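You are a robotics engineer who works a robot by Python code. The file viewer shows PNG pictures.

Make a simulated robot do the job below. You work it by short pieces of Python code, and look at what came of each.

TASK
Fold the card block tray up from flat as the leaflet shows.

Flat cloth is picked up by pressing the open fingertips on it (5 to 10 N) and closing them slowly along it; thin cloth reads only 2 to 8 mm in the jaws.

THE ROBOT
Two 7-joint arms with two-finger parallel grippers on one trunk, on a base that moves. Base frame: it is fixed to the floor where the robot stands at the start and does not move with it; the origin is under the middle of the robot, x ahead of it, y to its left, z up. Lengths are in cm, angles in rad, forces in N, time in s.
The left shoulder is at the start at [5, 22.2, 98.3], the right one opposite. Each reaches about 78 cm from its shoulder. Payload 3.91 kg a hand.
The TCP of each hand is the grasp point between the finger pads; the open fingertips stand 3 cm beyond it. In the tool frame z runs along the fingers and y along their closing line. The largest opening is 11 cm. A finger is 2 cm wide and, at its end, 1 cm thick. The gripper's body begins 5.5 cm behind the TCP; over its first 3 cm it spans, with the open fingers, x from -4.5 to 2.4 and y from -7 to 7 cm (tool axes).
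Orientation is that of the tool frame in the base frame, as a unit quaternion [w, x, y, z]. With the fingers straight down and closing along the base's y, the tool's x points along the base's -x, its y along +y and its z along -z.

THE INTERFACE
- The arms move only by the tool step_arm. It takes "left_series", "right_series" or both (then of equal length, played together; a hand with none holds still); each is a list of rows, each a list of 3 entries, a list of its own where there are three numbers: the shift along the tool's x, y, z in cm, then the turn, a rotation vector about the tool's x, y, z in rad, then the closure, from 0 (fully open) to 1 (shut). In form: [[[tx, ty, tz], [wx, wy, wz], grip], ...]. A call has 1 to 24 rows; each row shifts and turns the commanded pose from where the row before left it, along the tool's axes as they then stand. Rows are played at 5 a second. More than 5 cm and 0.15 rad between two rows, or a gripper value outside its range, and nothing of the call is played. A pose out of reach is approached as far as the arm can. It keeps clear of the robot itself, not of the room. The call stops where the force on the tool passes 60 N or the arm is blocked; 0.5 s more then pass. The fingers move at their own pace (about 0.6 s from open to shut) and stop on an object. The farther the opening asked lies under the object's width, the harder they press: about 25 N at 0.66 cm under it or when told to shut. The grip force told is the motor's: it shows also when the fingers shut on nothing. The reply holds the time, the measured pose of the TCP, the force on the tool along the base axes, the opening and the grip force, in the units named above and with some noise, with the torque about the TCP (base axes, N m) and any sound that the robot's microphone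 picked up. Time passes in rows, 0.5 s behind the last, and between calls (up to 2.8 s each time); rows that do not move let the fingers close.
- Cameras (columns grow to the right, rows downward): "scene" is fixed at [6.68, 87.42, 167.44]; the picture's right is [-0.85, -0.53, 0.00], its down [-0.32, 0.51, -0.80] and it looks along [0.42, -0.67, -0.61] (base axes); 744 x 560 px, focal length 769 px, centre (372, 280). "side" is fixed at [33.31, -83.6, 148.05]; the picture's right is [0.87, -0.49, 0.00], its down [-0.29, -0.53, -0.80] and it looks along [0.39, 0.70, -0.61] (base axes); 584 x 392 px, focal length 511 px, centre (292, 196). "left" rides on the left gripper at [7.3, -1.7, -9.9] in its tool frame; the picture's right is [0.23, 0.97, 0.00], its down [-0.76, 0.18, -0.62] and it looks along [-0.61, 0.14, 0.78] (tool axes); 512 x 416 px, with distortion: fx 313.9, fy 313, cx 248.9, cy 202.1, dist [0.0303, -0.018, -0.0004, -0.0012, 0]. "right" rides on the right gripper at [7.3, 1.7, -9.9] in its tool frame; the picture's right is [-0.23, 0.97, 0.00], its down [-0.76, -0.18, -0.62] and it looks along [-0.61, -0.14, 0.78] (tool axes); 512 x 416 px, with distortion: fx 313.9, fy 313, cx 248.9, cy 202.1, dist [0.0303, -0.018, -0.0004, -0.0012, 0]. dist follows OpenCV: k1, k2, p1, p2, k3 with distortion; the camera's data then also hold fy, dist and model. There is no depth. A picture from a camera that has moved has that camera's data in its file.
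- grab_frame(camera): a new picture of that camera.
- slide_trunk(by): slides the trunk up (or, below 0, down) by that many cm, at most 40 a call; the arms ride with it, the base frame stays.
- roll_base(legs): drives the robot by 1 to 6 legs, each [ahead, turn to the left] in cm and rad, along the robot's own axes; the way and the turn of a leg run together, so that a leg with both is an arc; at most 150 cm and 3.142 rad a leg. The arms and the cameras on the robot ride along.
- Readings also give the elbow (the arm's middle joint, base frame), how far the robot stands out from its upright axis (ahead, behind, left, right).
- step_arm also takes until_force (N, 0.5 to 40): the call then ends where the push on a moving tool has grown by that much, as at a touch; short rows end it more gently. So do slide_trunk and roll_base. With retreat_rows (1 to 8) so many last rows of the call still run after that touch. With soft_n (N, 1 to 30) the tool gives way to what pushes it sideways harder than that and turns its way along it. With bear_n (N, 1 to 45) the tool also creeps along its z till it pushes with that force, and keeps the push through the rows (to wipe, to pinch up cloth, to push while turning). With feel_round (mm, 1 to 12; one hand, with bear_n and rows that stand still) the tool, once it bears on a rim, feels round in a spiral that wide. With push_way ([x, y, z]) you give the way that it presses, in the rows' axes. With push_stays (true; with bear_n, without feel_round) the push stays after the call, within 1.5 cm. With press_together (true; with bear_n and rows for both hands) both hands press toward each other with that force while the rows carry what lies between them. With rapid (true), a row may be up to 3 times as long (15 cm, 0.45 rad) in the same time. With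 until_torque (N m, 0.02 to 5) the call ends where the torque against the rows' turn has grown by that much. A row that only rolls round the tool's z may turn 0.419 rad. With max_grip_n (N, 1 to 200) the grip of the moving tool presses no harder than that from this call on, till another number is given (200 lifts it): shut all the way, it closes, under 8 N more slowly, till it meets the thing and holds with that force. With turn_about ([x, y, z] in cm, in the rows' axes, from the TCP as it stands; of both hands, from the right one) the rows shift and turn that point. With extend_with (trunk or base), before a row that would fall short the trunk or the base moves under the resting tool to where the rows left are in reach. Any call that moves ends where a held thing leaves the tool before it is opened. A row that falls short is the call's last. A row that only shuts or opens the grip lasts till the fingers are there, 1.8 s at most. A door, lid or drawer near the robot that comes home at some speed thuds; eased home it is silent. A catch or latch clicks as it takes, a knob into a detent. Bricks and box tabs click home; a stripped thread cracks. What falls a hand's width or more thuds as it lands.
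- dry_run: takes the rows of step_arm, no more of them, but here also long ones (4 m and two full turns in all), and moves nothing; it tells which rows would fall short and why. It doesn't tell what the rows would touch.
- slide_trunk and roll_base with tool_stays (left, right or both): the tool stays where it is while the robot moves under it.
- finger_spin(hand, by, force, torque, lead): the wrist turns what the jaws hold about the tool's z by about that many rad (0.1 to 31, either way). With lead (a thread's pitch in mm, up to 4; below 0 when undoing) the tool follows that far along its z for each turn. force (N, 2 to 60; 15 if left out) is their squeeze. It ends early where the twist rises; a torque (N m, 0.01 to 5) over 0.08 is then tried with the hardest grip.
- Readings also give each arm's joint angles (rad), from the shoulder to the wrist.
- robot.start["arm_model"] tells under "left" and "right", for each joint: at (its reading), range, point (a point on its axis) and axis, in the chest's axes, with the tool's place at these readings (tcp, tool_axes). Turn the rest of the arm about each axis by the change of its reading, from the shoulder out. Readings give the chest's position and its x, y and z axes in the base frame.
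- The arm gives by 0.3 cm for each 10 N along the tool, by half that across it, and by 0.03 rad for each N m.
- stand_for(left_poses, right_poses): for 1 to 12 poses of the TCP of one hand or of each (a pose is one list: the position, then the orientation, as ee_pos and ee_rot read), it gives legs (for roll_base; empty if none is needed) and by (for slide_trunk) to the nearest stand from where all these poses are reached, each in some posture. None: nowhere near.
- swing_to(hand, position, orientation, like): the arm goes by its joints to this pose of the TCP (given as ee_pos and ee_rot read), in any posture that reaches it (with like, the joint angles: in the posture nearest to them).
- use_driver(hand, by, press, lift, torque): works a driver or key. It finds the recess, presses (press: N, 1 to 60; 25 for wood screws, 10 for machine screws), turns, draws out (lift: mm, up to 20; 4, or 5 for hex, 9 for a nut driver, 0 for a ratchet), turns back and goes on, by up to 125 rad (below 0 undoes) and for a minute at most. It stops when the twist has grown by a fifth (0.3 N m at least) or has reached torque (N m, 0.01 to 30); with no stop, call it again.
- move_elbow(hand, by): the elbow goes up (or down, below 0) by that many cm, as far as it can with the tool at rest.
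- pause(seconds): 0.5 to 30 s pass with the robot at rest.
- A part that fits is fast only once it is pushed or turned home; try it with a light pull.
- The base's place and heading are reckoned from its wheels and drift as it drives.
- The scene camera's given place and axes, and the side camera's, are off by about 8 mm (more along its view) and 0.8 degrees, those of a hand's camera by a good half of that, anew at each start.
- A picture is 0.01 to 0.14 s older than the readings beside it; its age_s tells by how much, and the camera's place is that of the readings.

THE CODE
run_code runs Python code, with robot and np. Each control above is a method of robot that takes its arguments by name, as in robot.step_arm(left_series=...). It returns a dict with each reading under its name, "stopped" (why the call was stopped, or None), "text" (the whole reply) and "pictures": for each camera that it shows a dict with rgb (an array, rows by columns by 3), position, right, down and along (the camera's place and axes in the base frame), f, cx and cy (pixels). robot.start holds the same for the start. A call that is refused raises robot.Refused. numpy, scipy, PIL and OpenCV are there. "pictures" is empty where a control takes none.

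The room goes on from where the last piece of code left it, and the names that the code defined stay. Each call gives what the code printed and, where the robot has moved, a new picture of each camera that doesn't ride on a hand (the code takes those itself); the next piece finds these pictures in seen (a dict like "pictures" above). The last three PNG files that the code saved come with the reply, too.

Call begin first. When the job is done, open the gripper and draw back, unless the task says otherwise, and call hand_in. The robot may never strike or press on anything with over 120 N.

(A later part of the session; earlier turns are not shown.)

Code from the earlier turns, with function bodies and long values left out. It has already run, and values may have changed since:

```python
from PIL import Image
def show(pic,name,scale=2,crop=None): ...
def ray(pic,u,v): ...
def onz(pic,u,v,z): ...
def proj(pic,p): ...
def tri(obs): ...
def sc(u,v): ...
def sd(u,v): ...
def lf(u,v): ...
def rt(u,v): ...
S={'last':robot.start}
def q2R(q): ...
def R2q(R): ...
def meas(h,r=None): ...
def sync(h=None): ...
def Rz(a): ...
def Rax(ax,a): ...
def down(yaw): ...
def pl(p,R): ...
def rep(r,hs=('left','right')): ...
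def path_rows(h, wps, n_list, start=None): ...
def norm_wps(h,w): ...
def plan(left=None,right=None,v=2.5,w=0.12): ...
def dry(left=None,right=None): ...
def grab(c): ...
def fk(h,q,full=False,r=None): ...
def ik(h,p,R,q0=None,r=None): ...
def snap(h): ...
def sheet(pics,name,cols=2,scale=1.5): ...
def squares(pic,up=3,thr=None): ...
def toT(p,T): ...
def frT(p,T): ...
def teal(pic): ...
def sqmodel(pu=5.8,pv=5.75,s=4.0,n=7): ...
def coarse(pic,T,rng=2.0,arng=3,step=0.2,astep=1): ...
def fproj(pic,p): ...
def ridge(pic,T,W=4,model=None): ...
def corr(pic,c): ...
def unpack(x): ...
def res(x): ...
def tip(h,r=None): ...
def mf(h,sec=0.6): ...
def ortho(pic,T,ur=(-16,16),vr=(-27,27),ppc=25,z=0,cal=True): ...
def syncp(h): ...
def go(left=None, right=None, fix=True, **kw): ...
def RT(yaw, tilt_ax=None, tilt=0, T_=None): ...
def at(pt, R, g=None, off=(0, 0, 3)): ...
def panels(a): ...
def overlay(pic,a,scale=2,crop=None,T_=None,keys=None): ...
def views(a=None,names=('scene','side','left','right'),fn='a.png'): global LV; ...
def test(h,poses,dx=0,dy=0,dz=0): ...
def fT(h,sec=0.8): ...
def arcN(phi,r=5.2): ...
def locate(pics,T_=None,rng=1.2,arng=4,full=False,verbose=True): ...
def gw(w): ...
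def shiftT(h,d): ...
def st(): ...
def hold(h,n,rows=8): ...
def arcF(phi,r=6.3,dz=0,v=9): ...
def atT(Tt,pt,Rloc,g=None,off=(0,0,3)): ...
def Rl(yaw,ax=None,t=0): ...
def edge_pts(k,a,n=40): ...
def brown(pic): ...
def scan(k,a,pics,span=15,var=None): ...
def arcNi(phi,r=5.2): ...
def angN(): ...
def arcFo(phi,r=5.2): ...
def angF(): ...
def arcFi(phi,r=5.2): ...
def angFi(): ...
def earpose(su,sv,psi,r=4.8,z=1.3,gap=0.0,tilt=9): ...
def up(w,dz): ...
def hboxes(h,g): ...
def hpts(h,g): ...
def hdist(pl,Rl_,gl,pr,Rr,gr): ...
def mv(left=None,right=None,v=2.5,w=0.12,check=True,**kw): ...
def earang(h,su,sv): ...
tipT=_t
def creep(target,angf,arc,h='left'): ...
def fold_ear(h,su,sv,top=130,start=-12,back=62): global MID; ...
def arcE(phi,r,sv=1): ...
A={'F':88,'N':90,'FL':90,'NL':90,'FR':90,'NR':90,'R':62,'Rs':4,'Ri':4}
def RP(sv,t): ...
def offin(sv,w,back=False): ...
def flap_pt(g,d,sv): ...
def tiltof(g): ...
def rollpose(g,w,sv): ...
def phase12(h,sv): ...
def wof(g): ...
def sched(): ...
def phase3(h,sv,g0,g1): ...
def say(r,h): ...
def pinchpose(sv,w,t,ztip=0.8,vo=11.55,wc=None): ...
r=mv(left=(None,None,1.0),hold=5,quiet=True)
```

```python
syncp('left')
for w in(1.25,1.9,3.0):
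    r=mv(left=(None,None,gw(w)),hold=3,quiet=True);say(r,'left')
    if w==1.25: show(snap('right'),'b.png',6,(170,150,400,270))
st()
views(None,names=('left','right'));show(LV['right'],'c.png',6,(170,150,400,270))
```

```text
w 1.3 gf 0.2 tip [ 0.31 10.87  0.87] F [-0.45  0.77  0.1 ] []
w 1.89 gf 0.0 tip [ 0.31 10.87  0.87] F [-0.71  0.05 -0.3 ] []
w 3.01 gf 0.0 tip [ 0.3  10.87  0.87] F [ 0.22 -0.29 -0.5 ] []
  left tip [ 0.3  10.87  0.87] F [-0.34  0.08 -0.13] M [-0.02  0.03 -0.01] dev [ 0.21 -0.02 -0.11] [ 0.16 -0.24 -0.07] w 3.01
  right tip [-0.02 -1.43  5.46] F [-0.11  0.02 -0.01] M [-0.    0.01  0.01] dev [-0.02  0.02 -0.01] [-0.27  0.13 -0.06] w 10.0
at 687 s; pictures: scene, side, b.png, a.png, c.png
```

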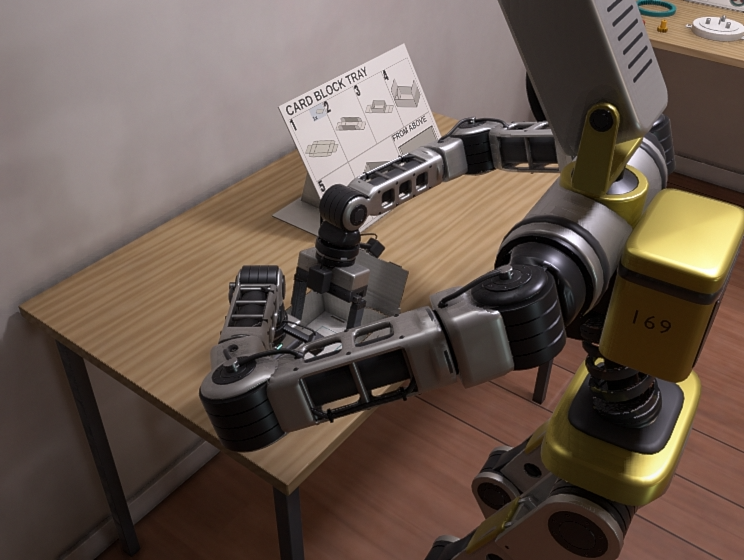

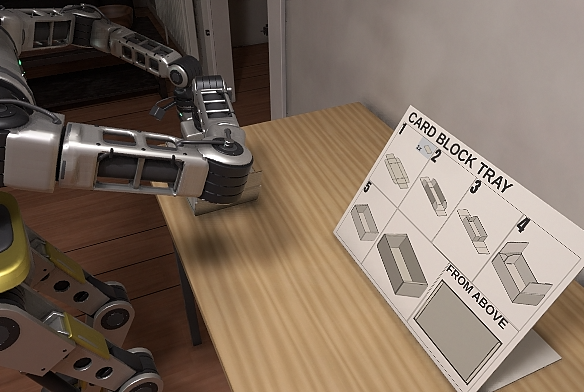

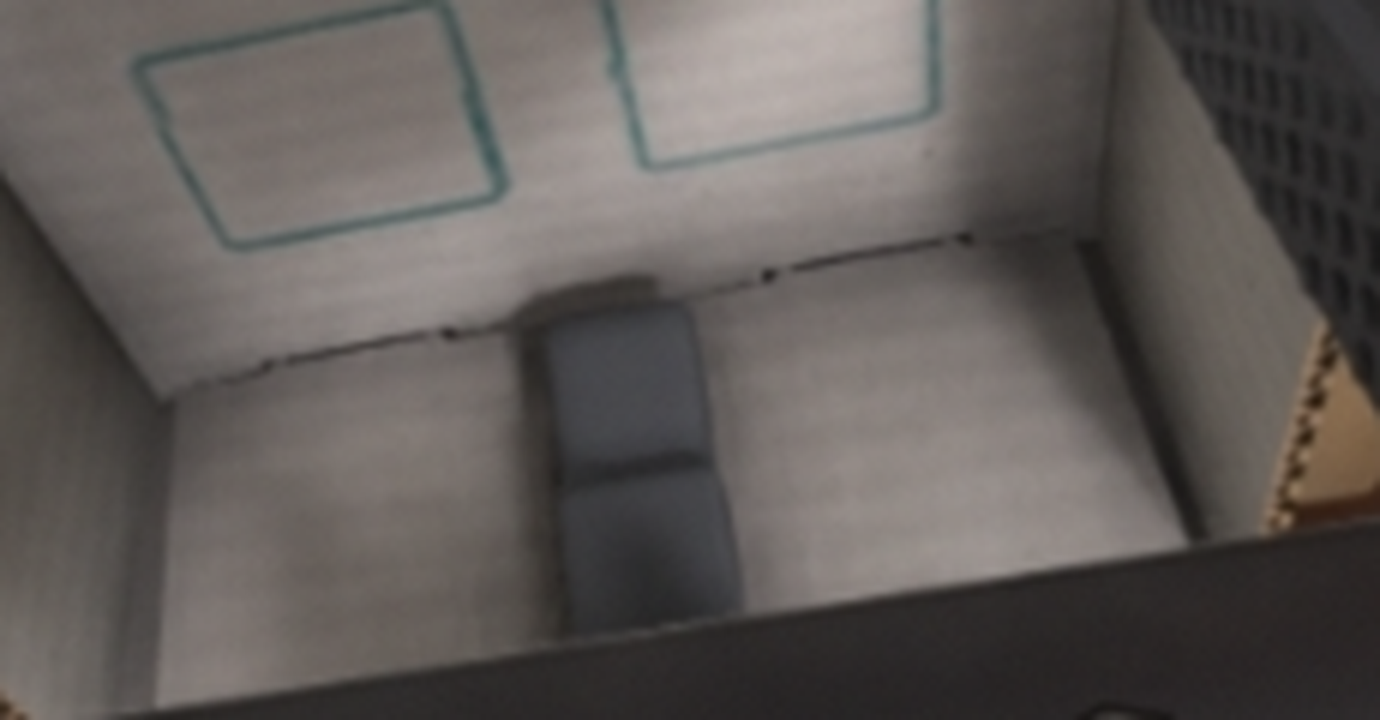

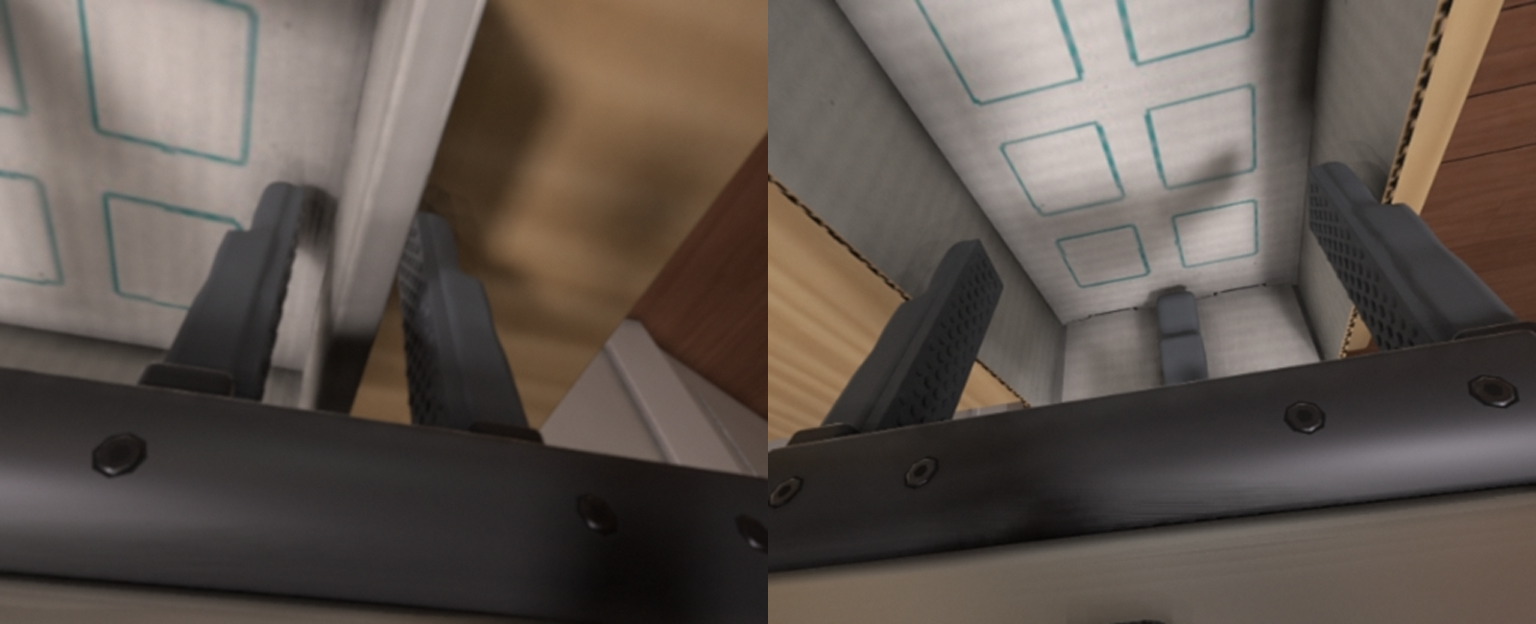

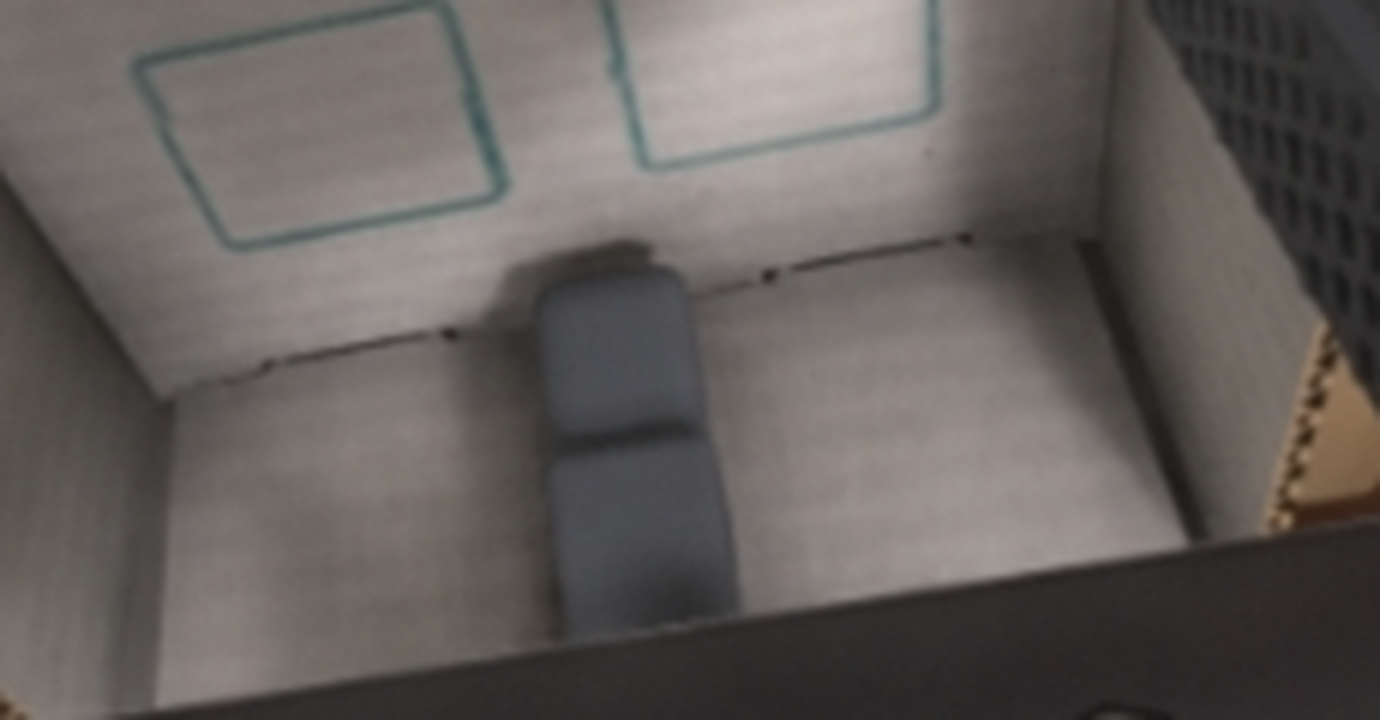

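```python
syncp('left')
go(left=shiftT('left',[0,0,9]),v=1.2)
go(right=[at((0,-3,15),RT(90,[1,0,0],10),gw(8)),at((0,-14,16.5),RT(60)),at((0,-22,15),RP(-1,15),gw(6.2),off=offin(-1,6.2,True)),at((0,-20,9.5),RP(-1,25),off=offin(-1,6.2,True))])
go(left=[at((0,4,10),RT(-90),gw(8))])
T=locate([snap('left')])
go(left=at((0,4,0.3),RT(-90)),v=1.5);hold('left',15)
A.update(L=90,Ls=90,Li=90,R=60,Rs=4,Ri=4);views(A)
```

```text
!! dev left [-0.04 -0.3   0.03] 0.008
T [63.88 12.6  78.27 -3.65] n [168] rms 0.33
t 702.7 stop=None
  l p[64.34 16.58 81.31] F[-1.6  1.5 15.1] M[ 0.07  0.21 -0.02] w8.02 gf0.6
  >> left_mean force: [-1.49, 1.07, 12.81]
  >> left_still pressing with: 15
  >> right_mean force: [-0.09, 0.21, 0.03]
  >> left joints allow a turn about the tool's z of: [2.443, -4.189]
at 703 s; pictures: scene, side, a.png
```

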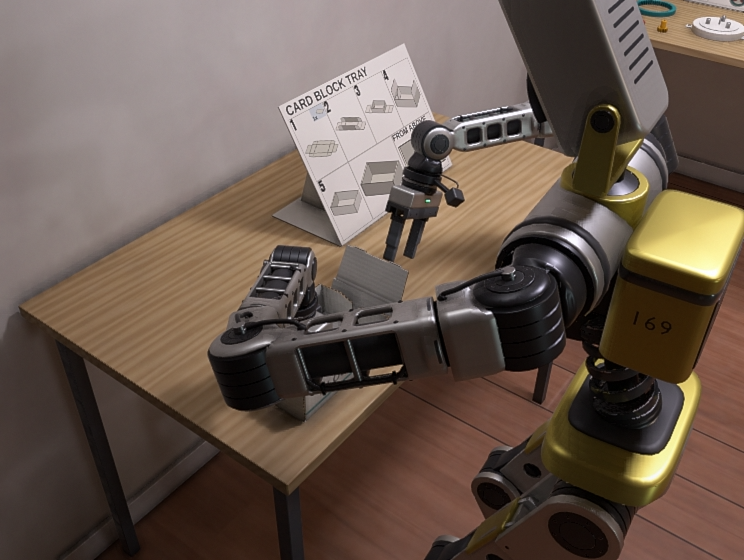

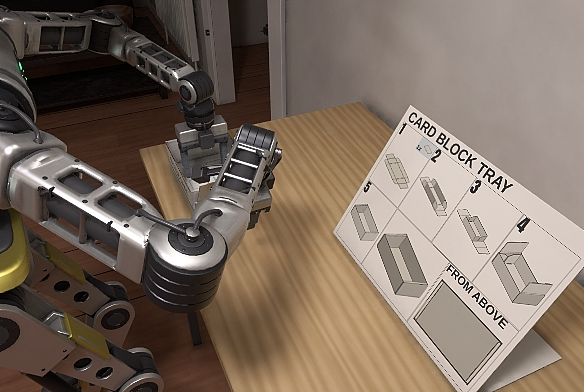

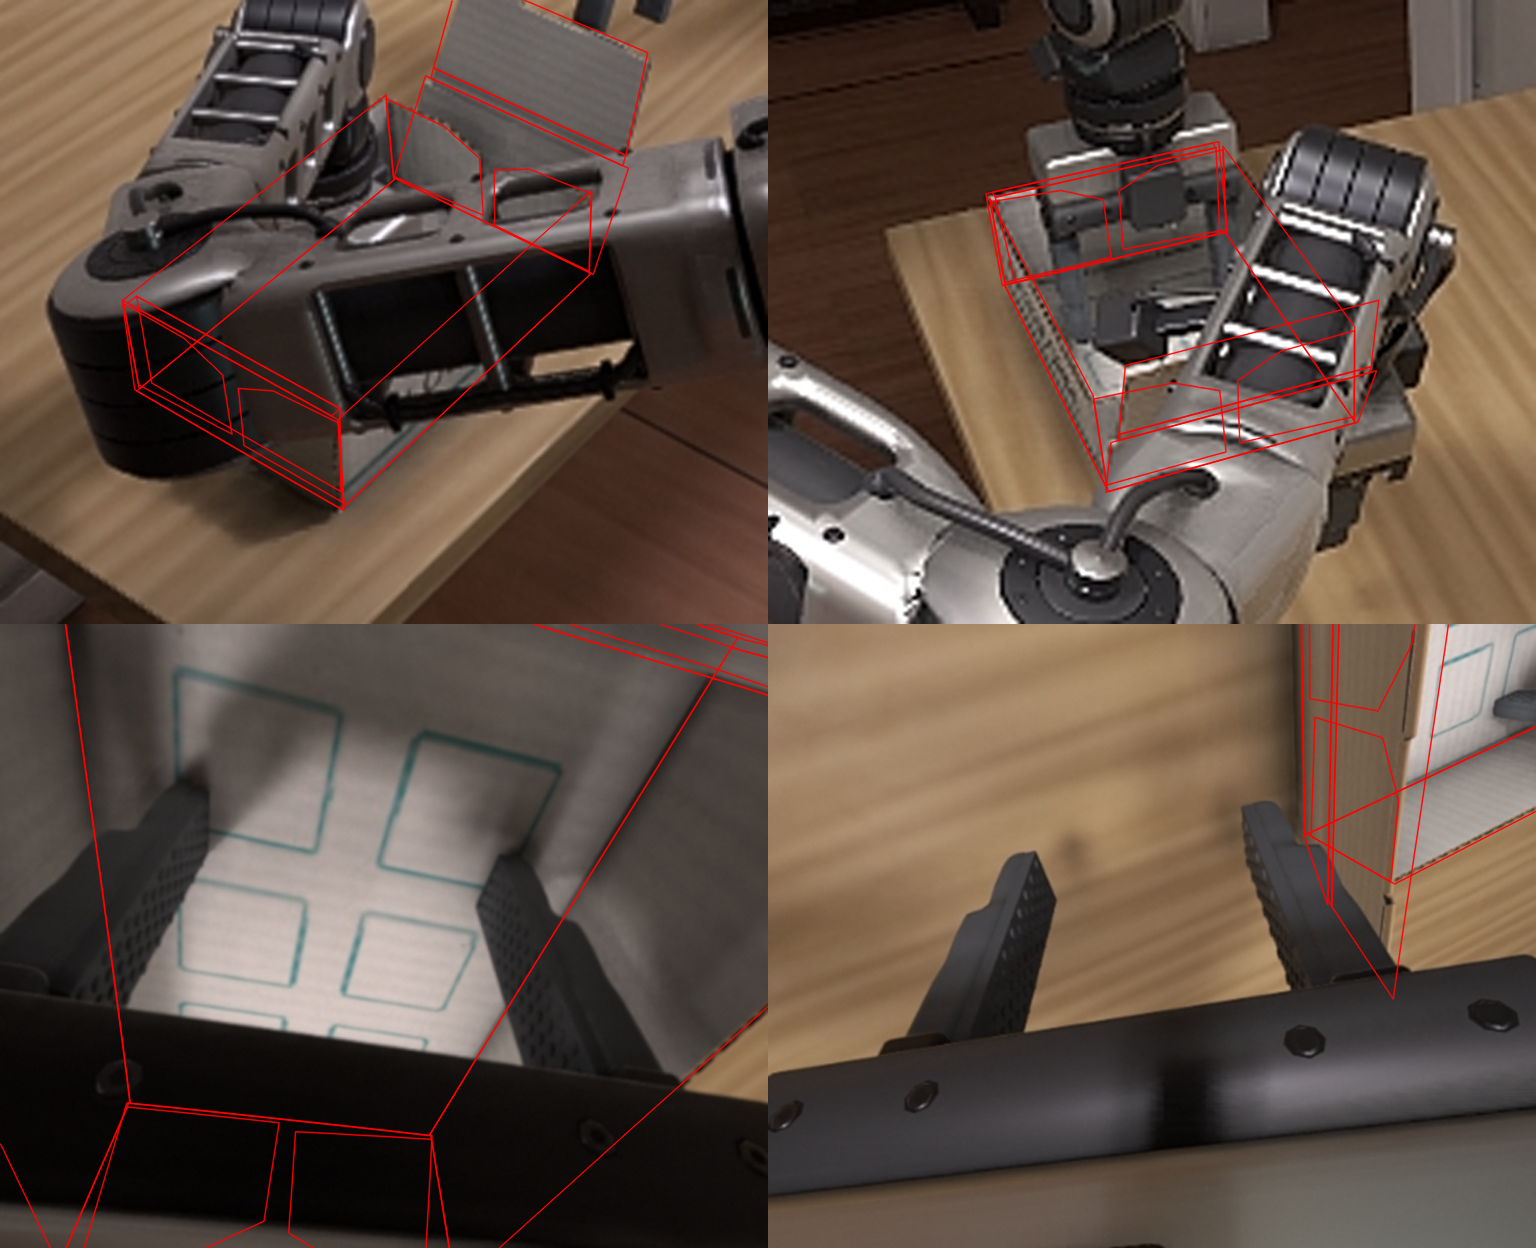

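```python
syncp('right')
ok=phase12('right',-1)
views(dict(A,R=90,Rs=45,Ri=45))
```

```text
[  0.06 -11.86  11.22] [-0.19 -0.75  0.61]
  !! dev right [ 0.14 -0.   -0.32] 0.005
[ 0.13 -8.1   9.96] [ 0.26 -2.94 -0.08]
[ 0.22 -6.47  6.91] [-0.76  0.97  2.19]
at 714 s; pictures: scene, side, a.png
```

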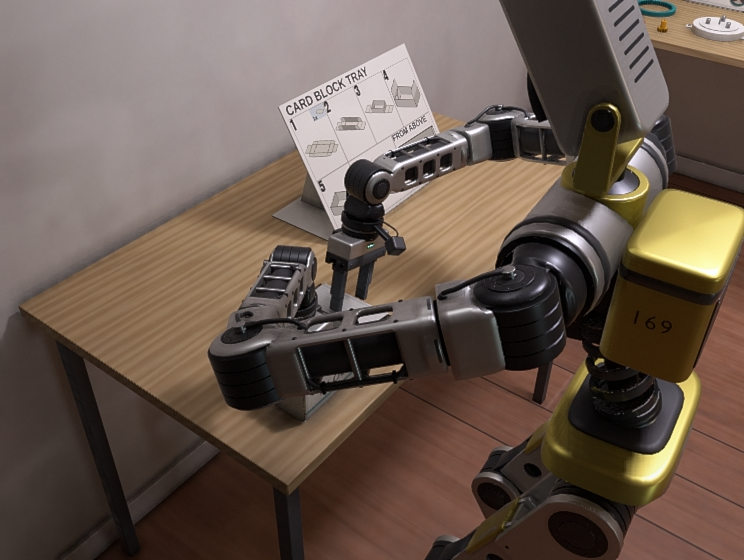

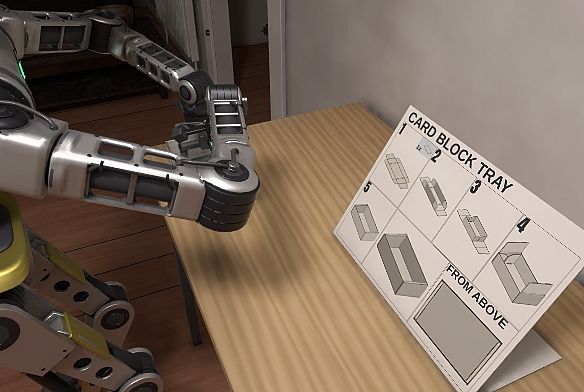

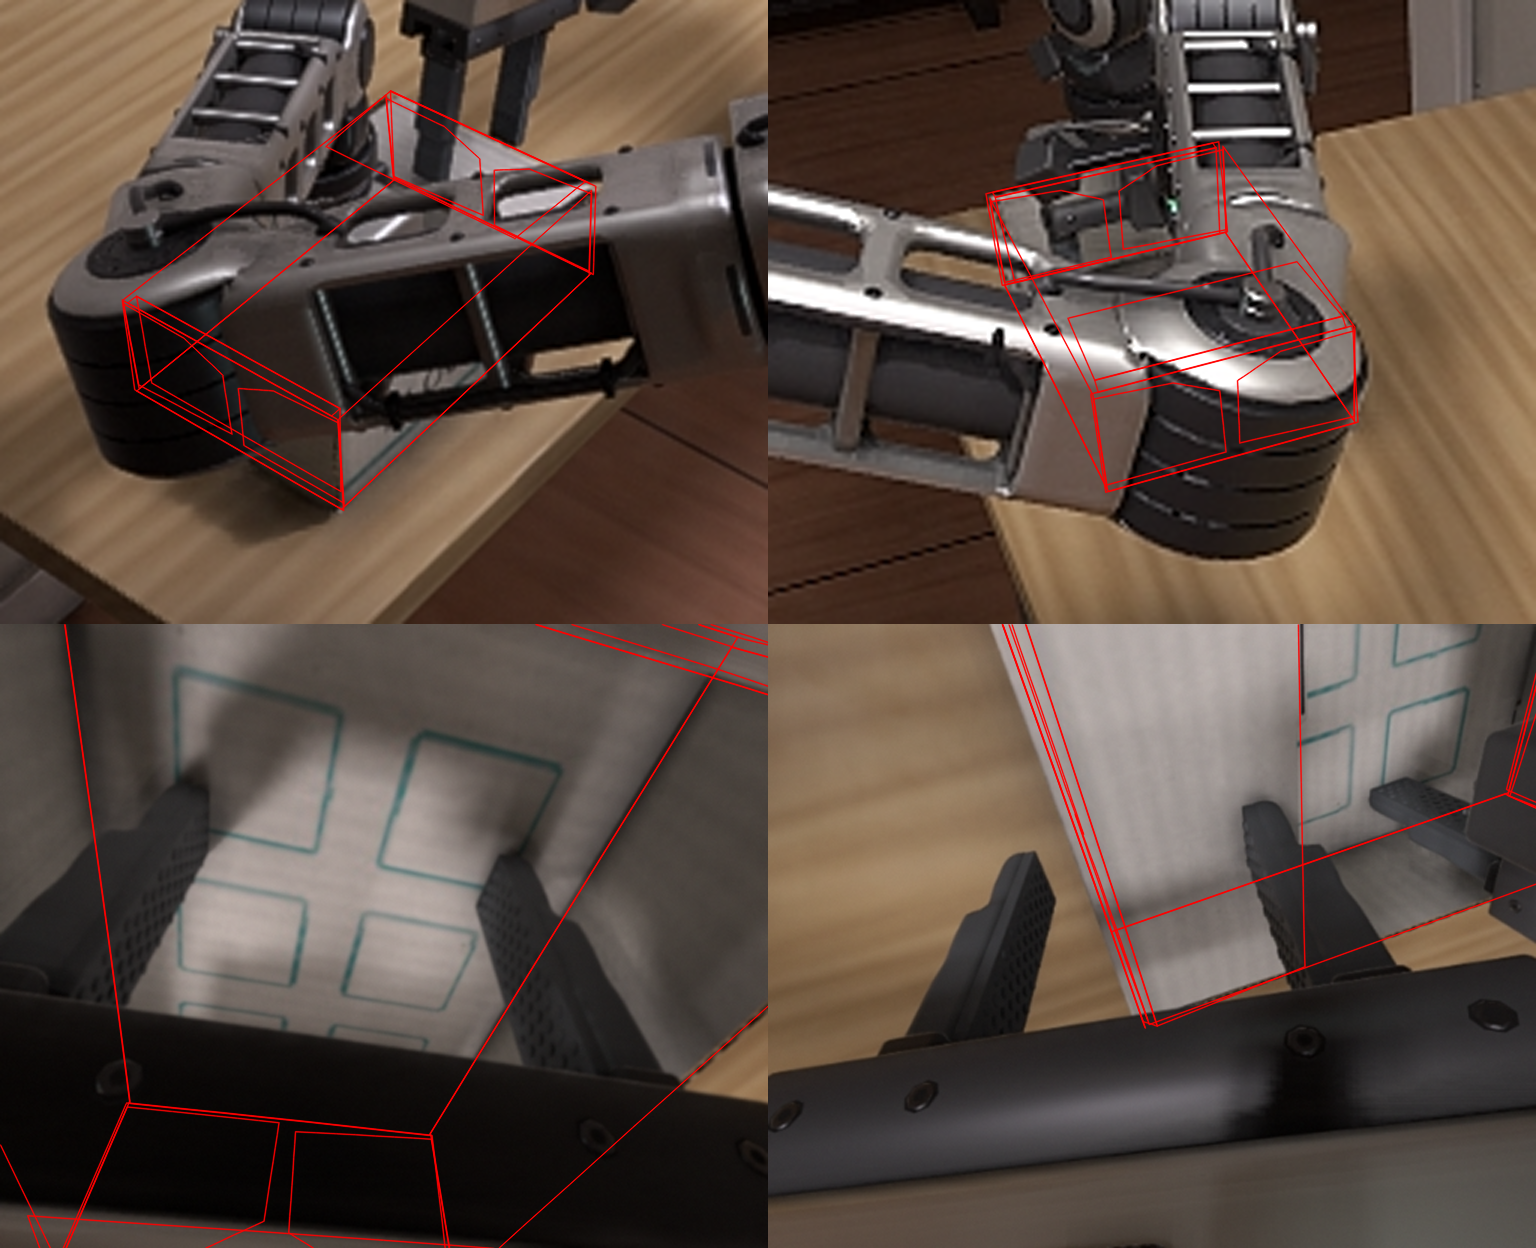

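```python
print(locate([LV['right']]))
ok=phase3('right',-1,90,112) and phase3('right',-1,112,140)
views(dict(A,R=90,Rs=70,Ri=70),names=('right','scene'),fn='b.png')
if ok:
    syncp('right')
    ok=phase3('right',-1,140,157)
if ok:
    r=mv(right=[pinchpose(-1,2.9,-1,2.2,11.65),pinchpose(-1,3.25,-4,1.4,11.6),pinchpose(-1,3.25,-5,0.9,11.6)],v=0.3,w=0.02,hold=2,quiet=True);say(r,'right')
    print(tipT('right',offin(-1,3.25)),fT('right'))
views(dict(A,R=90,Rs=81,Ri=81))
```

```text
T [63.81 12.46 78.27 -3.64] n [46] rms 0.30
[63.81 12.46 78.27 -3.64]
[ 0.1  -6.51  5.28] [  0.12 -11.73   4.56] [1.34 0.59 1.55] w 5.27 gf 0.5 []
[ 0.08 -7.71  3.25] [  0.08 -11.58   3.27] [0.27 0.96 3.52] w 3.87 gf 0.1 []
[ 0.01 -8.72  2.77] [  0.01 -11.52   2.77] [0.09 1.13 1.34] w 2.8 gf 1.8 []
  !! dev right [0.02 0.02 0.48] 0.003
w 3.31 gf 2.0 tip [  0.02 -10.42   1.24] F [0.16 2.21 5.3 ] []
[ 0.02 -8.8   1.1 ] [-0.07  1.17  5.67]
at 723 s; pictures: scene, side, b.png, a.png
```

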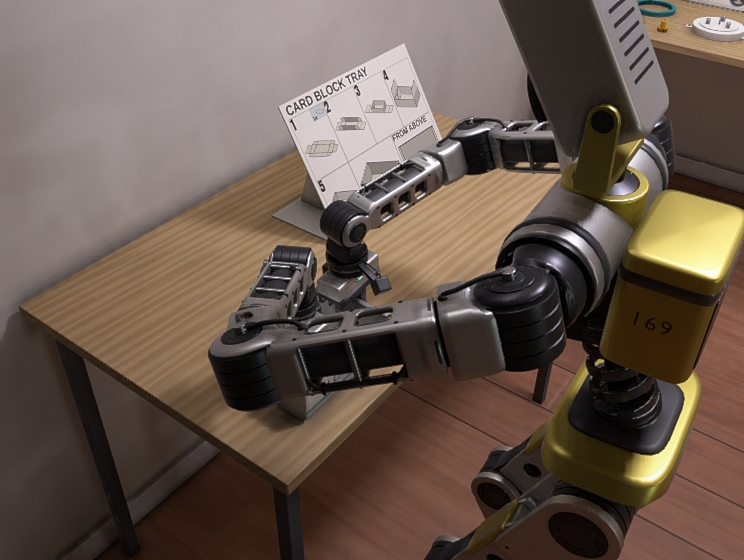

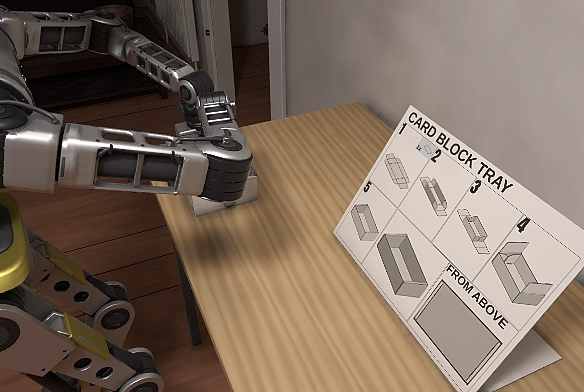

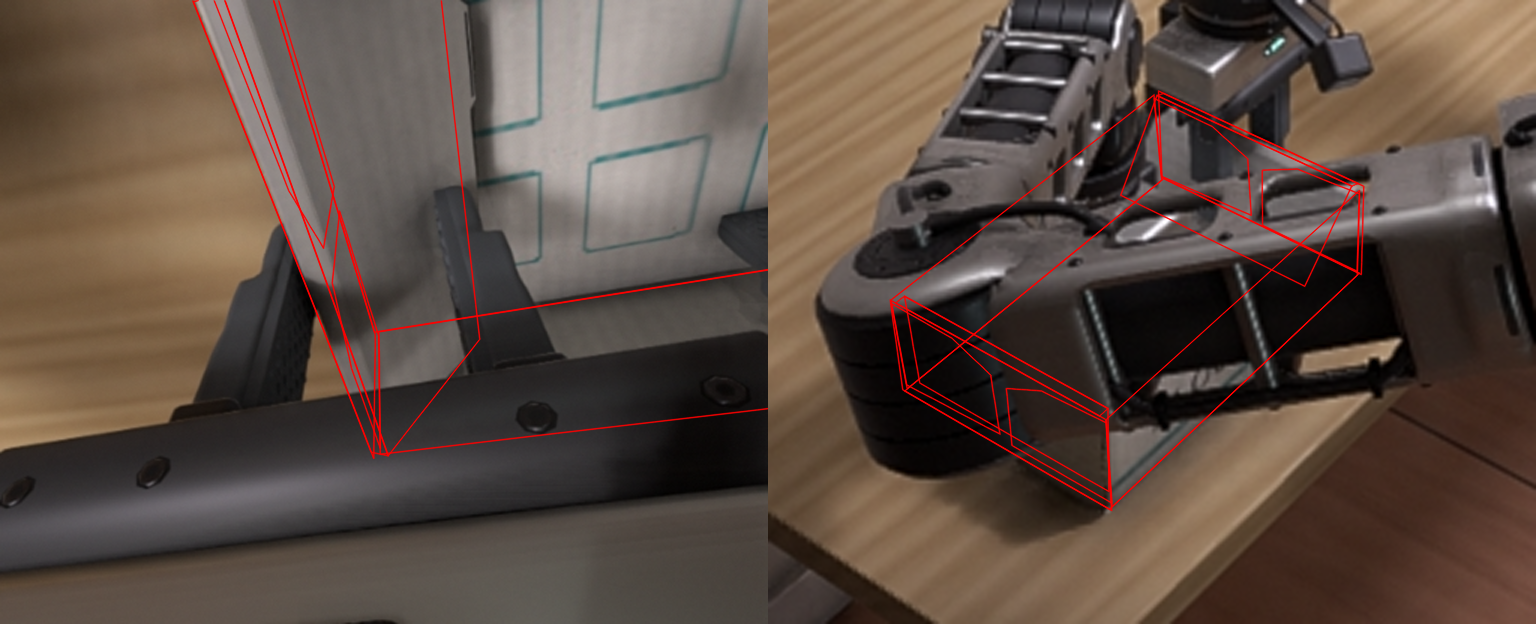

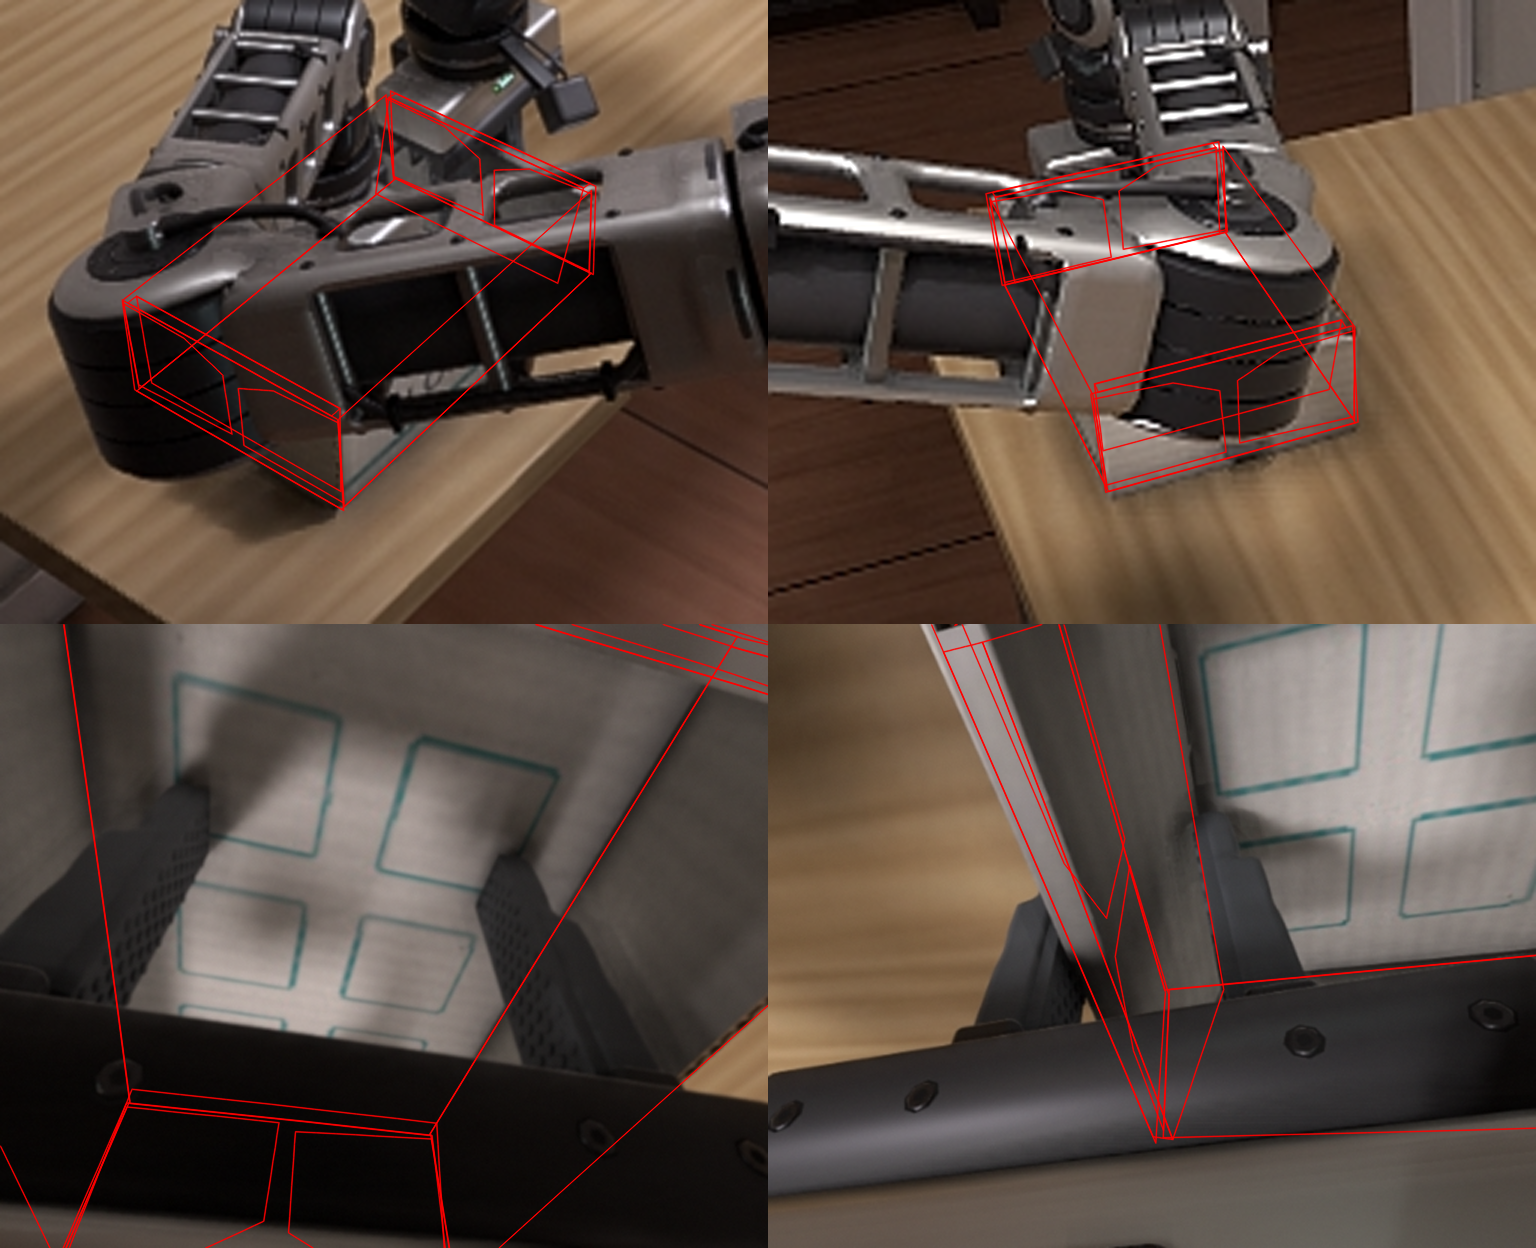

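```python
r=mv(right=shiftT('right',[0,0,0.2]),v=0.1,hold=2,quiet=True);say(r,'right');syncp('right')
sync('left');go(left=shiftT('left',[0,0,4]),v=0.8)
go(left=at((0,1.8,5.5),RT(-90,[-1,0,0],18),gw(10)),v=1,w=0.05)
def sounds(r): return [l for l in r['text'].split('\n') if 'sound' in l.lower() or 'click' in l.lower()]
for w,t in((2.85,-4),(2.45,-3),(2.05,-2),(1.65,-1),(1.25,0),(0.9,0.5)):
    r=mv(right=pinchpose(-1,w,t,1.0,11.55,wc=w-0.15),v=0.2,w=0.01,hold=3,quiet=True,max_grip_n=22);say(r,'right')
    if r['right_grip_width']>w+0.6: break
views(None,names=('left','right'))
```

```text
w 3.27 gf 2.4 tip [  0.01 -10.43   1.22] F [1.4 3.2 1.1] []
w 2.82 gf 5.6 tip [  0.16 -10.44   1.13] F [0.98 1.87 8.8 ] []
w 2.5 gf 9.0 tip [  0.06 -10.48   1.13] F [-0.31  1.78  8.8 ] []
w 2.09 gf 8.3 tip [  0.19 -10.61   1.18] F [-1.54  0.6   9.4 ] []
w 1.76 gf 11.3 tip [  0.06 -10.71   1.17] F [-0.39  1.38 11.  ] []
w 1.45 gf 12.4 tip [  0.09 -10.86   0.99] F [0.41 1.43 9.6 ] []
  !! dev right [0.31 0.03 0.13] 0.001
w 0.97 gf 12.6 tip [  0.31 -11.01   1.13] F [ 0.42 -0.27  8.9 ] []
at 736 s; pictures: scene, side, a.png
```

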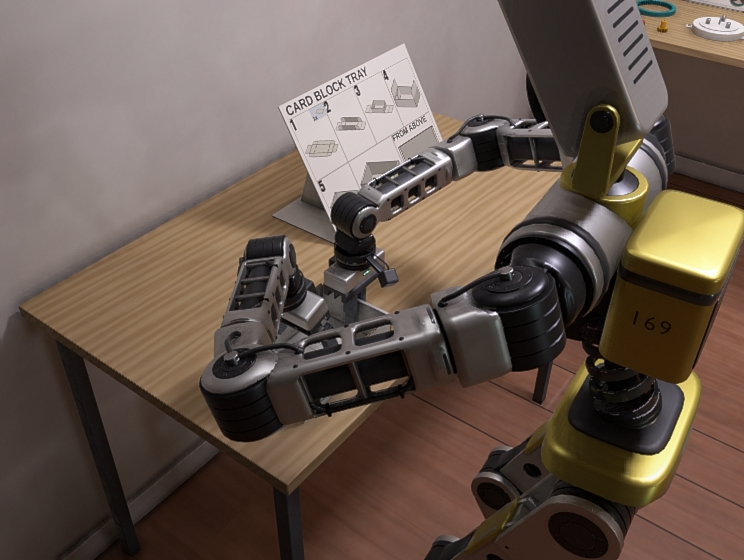

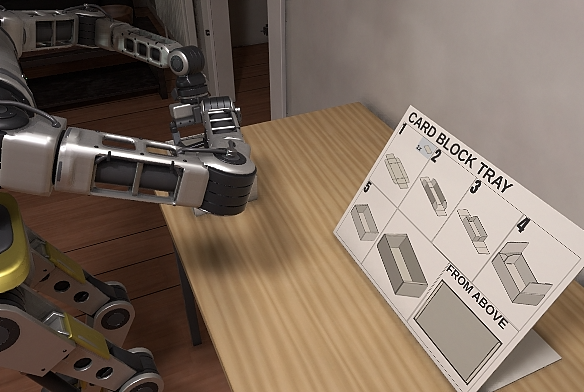

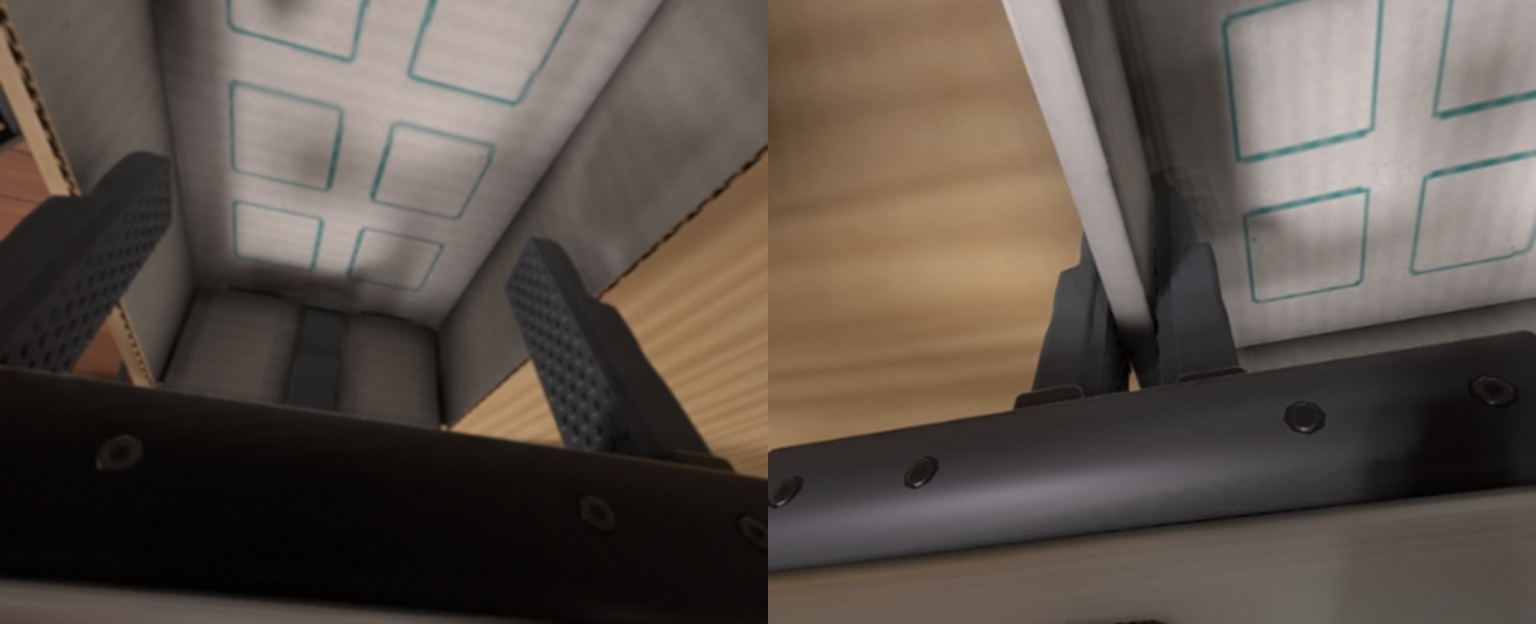

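```python
st()
print(T)
p=snap('left'); show(p,'l.png',2)
```

```text
left tip [0.01 1.87 5.38] F [ 0.14 -0.1   0.27] M [0.01 0.01 0.02] dev [ 0.    0.08 -0.12] [-0.15 -0.16  0.07] w 9.97
  right tip [  0.31 -11.01   1.13] F [ 0.12 -0.61  8.61] M [0.15 0.06 0.  ] dev [0.31 0.05 0.13] [-0.04  0.01 -0.02] w 0.96
[63.88 12.6  78.27 -3.65]
at 737 s; pictures: scene, side, l.png
```

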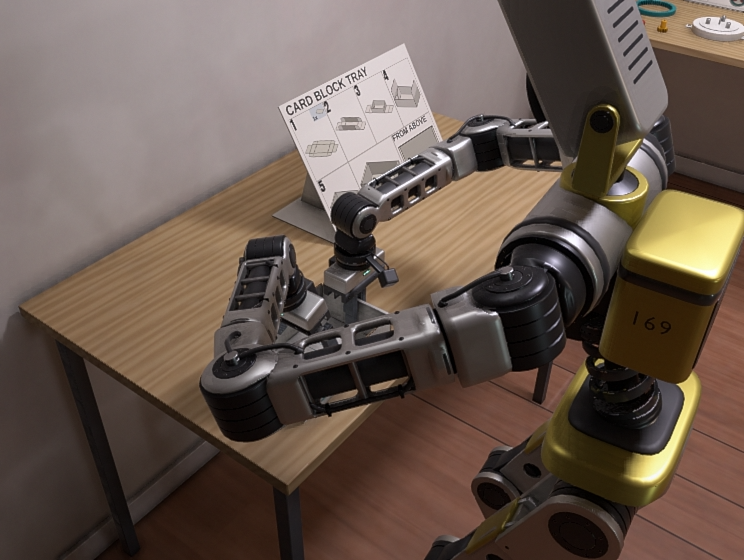

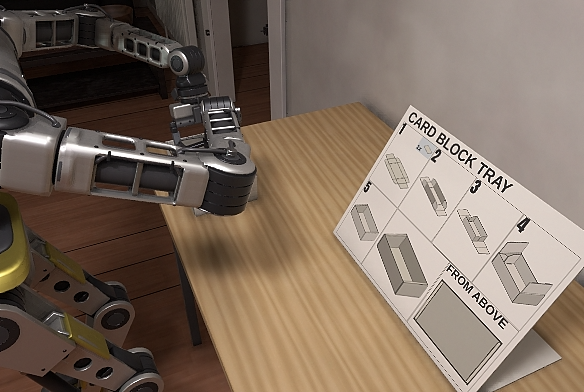

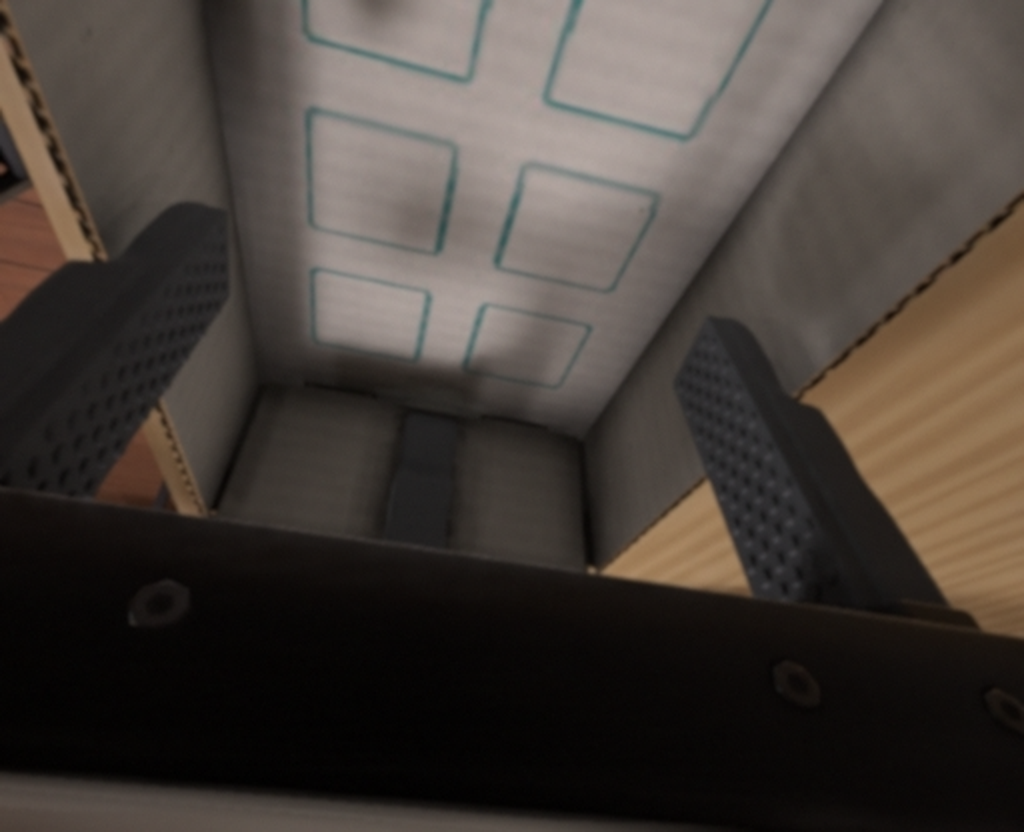

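```python
def zoomend(cam='left',box=(110,165,320,290),s=4.5):
    p=snap(cam); im=Image.fromarray(p['rgb']).crop(box)
    a=np.asarray(im).astype(float); a=255*(np.clip(a/170,0,1))**0.7
    return Image.fromarray(a.astype('uint8')).resize((int(im.width*s),int(im.height*s)),Image.LANCZOS)
z0=zoomend()
r=mv(right=(None,None,1.0),hold=5)
print(S['last']['text'][:900])
st()
z1=zoomend()
sheet([z0,z1],'z.png',1,1)
```

```text
!! dev right [0.3  0.02 0.12] 0.009
t 738.0 stop=None
  r p[63.47  1.56 82.39] F[-0.3 -0.3  8.7] M[-0.07 -0.11  0.03] w0.90 gf19.0
  >> left_mean force: [0.15, -0.08, -0.27]
  >> right_mean force: [-0.22, -0.27, 8.8]
  >> right joints allow a turn about the tool's z of: [2.094, -4.363]
t: 738.0
left_ee_pos: [64.06, 15.4, 86.5]
left_ee_rot: [0.109, 0.72, 0.676, -0.114]
left_ft_force: [0.4, 0.8, -0.2]
left_mean force: [0.15, -0.08, -0.27]
left_moment: [0.01, -0.02, -0.05]
left_grip_width: 9.97
left_finger_force: 0.1
left_joint angles: [1.23, 0.717, -1.485, 1.772, 1.477, -1.225, -0.632]
left_elbow: [48.31, 44.96, 107.6]
right_ee_pos: [63.47, 1.56, 82.39]
right_ee_rot: [0.0, 0.032, 0.999, 0.0]
right_ft_force: [-0.3, -0.3, 8.7]
right_mean force: [-0.22, -0.27, 8.8]
right_moment: [-0.07, -0.11, 0.03]
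right_grip_width: 0.9
right_finger_force: 19.0
right_joint angles: [1.211, 0.339, -1.574, 1.597, 1.229, -1.457, 1.354]
right_elbow: [53.5, -25.37, 105.17]
right joints allow a turn about the tool's z of: [2.094, -4.363]
trunk travel left (down, up): [-39.5, 8.7]
robot x, y, heading: [20.89, 4.43, 0.011]
stands out: [49.5, 29.3, 46.6, 35.8]
chest position: [21.31, 4.51, 115.28]
c
  left tip [0.01 1.87 5.38] F [-0.15 -0.04  0.12] M [ 0.02  0.01 -0.03] dev [ 0.    0.08 -0.12] [-0.15 -0.16  0.07] w 9.97
  right tip [  0.3  -11.05   1.12] F [-0.39 -0.36  8.62] M [-0.08 -0.19  0.  ] dev [0.3  0.03 0.12] [-0.5   0.   -0.02] w 0.9
Traceback (most recent call last):
  File "code75", line 10, in <module>
    sheet([z0,z1],'z.png',1,1)
    ~~~~~^^^^^^^^^^^^^^^^^^^^^
  File "code9", line 16, in sheet
    ims=[Image.fromarray(p['rgb'] if isinstance(p,dict) else p) for p in pics]
         ~~~~~~~~~~~~~~~^^^^^^^^^^^^^^^^^^^^^^^^^^^^^^^^^^^^^^^
TypeError: a bytes-like object is required, not 'Image'
at 739 s; pictures: scene, side
```

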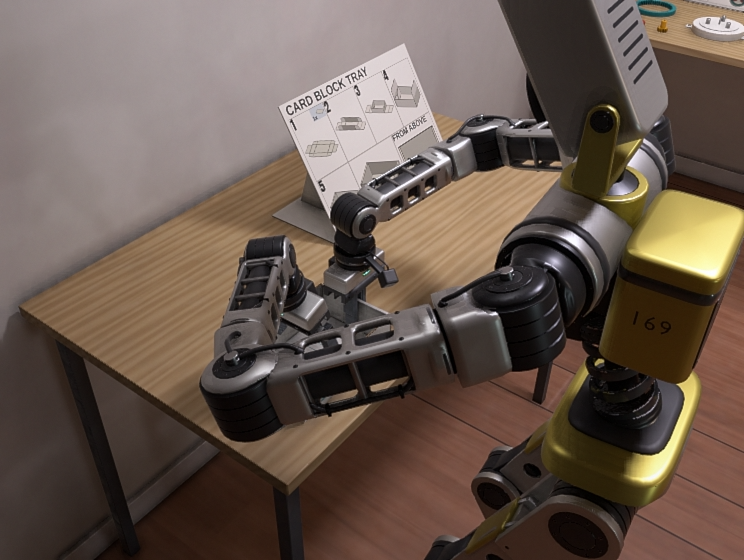

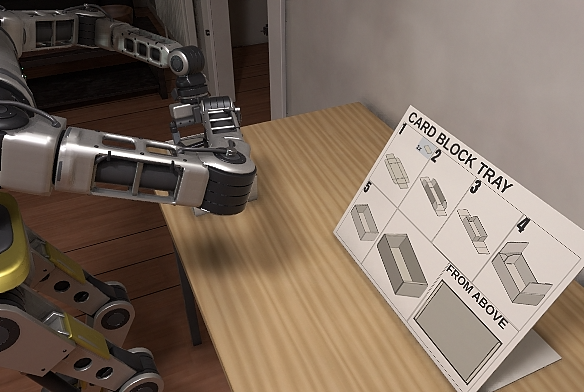

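```python
mv(right=shiftT('right',(0,0,0.28)),hold=2)
z2=zoomend()
mv(right=(None,None,gw(1.25)),hold=4)
z3=zoomend()
sheet([np.asarray(z) for z in (z0,z1,z2,z3)],'z.png',2,0.8)
st()
```

```text
t 739.6 stop=None
  r p[63.14  1.38 82.35] F[-0.1  0.2  0. ] M[-0.06 -0.03 -0.02] w0.90 gf19.0
  >> left_mean force: [0.18, 0.37, 0.17]
  >> right_mean force: [0.52, 1.02, 1.77]
  >> right joints allow a turn about the tool's z of: [2.094, -4.363]
t 740.8 stop=None
  r p[63.14  1.38 82.36] F[0.  0.3 0.4] M[ 0.01  0.   -0.02] w1.31 gf0.0
  >> left_mean force: [0.05, 0.09, -0.09]
  >> right_mean force: [0.13, 0.27, -0.07]
  >> right joints allow a turn about the tool's z of: [2.094, -4.363]
  left tip [0.04 1.87 5.36] F [-0.12 -0.17 -0.02] M [ 0.02 -0.02  0.02] dev [ 0.03  0.08 -0.14] [-0.15 -0.    0.04] w 9.97
  right tip [ -0.02 -11.25   1.08] F [ 0.24 -0.12  0.09] M [ 0.01  0.02 -0.01] dev [-0.02 -0.17 -0.2 ] [-0.5   0.   -0.02] w 1.31
at 742 s; pictures: scene, side, z.png
```

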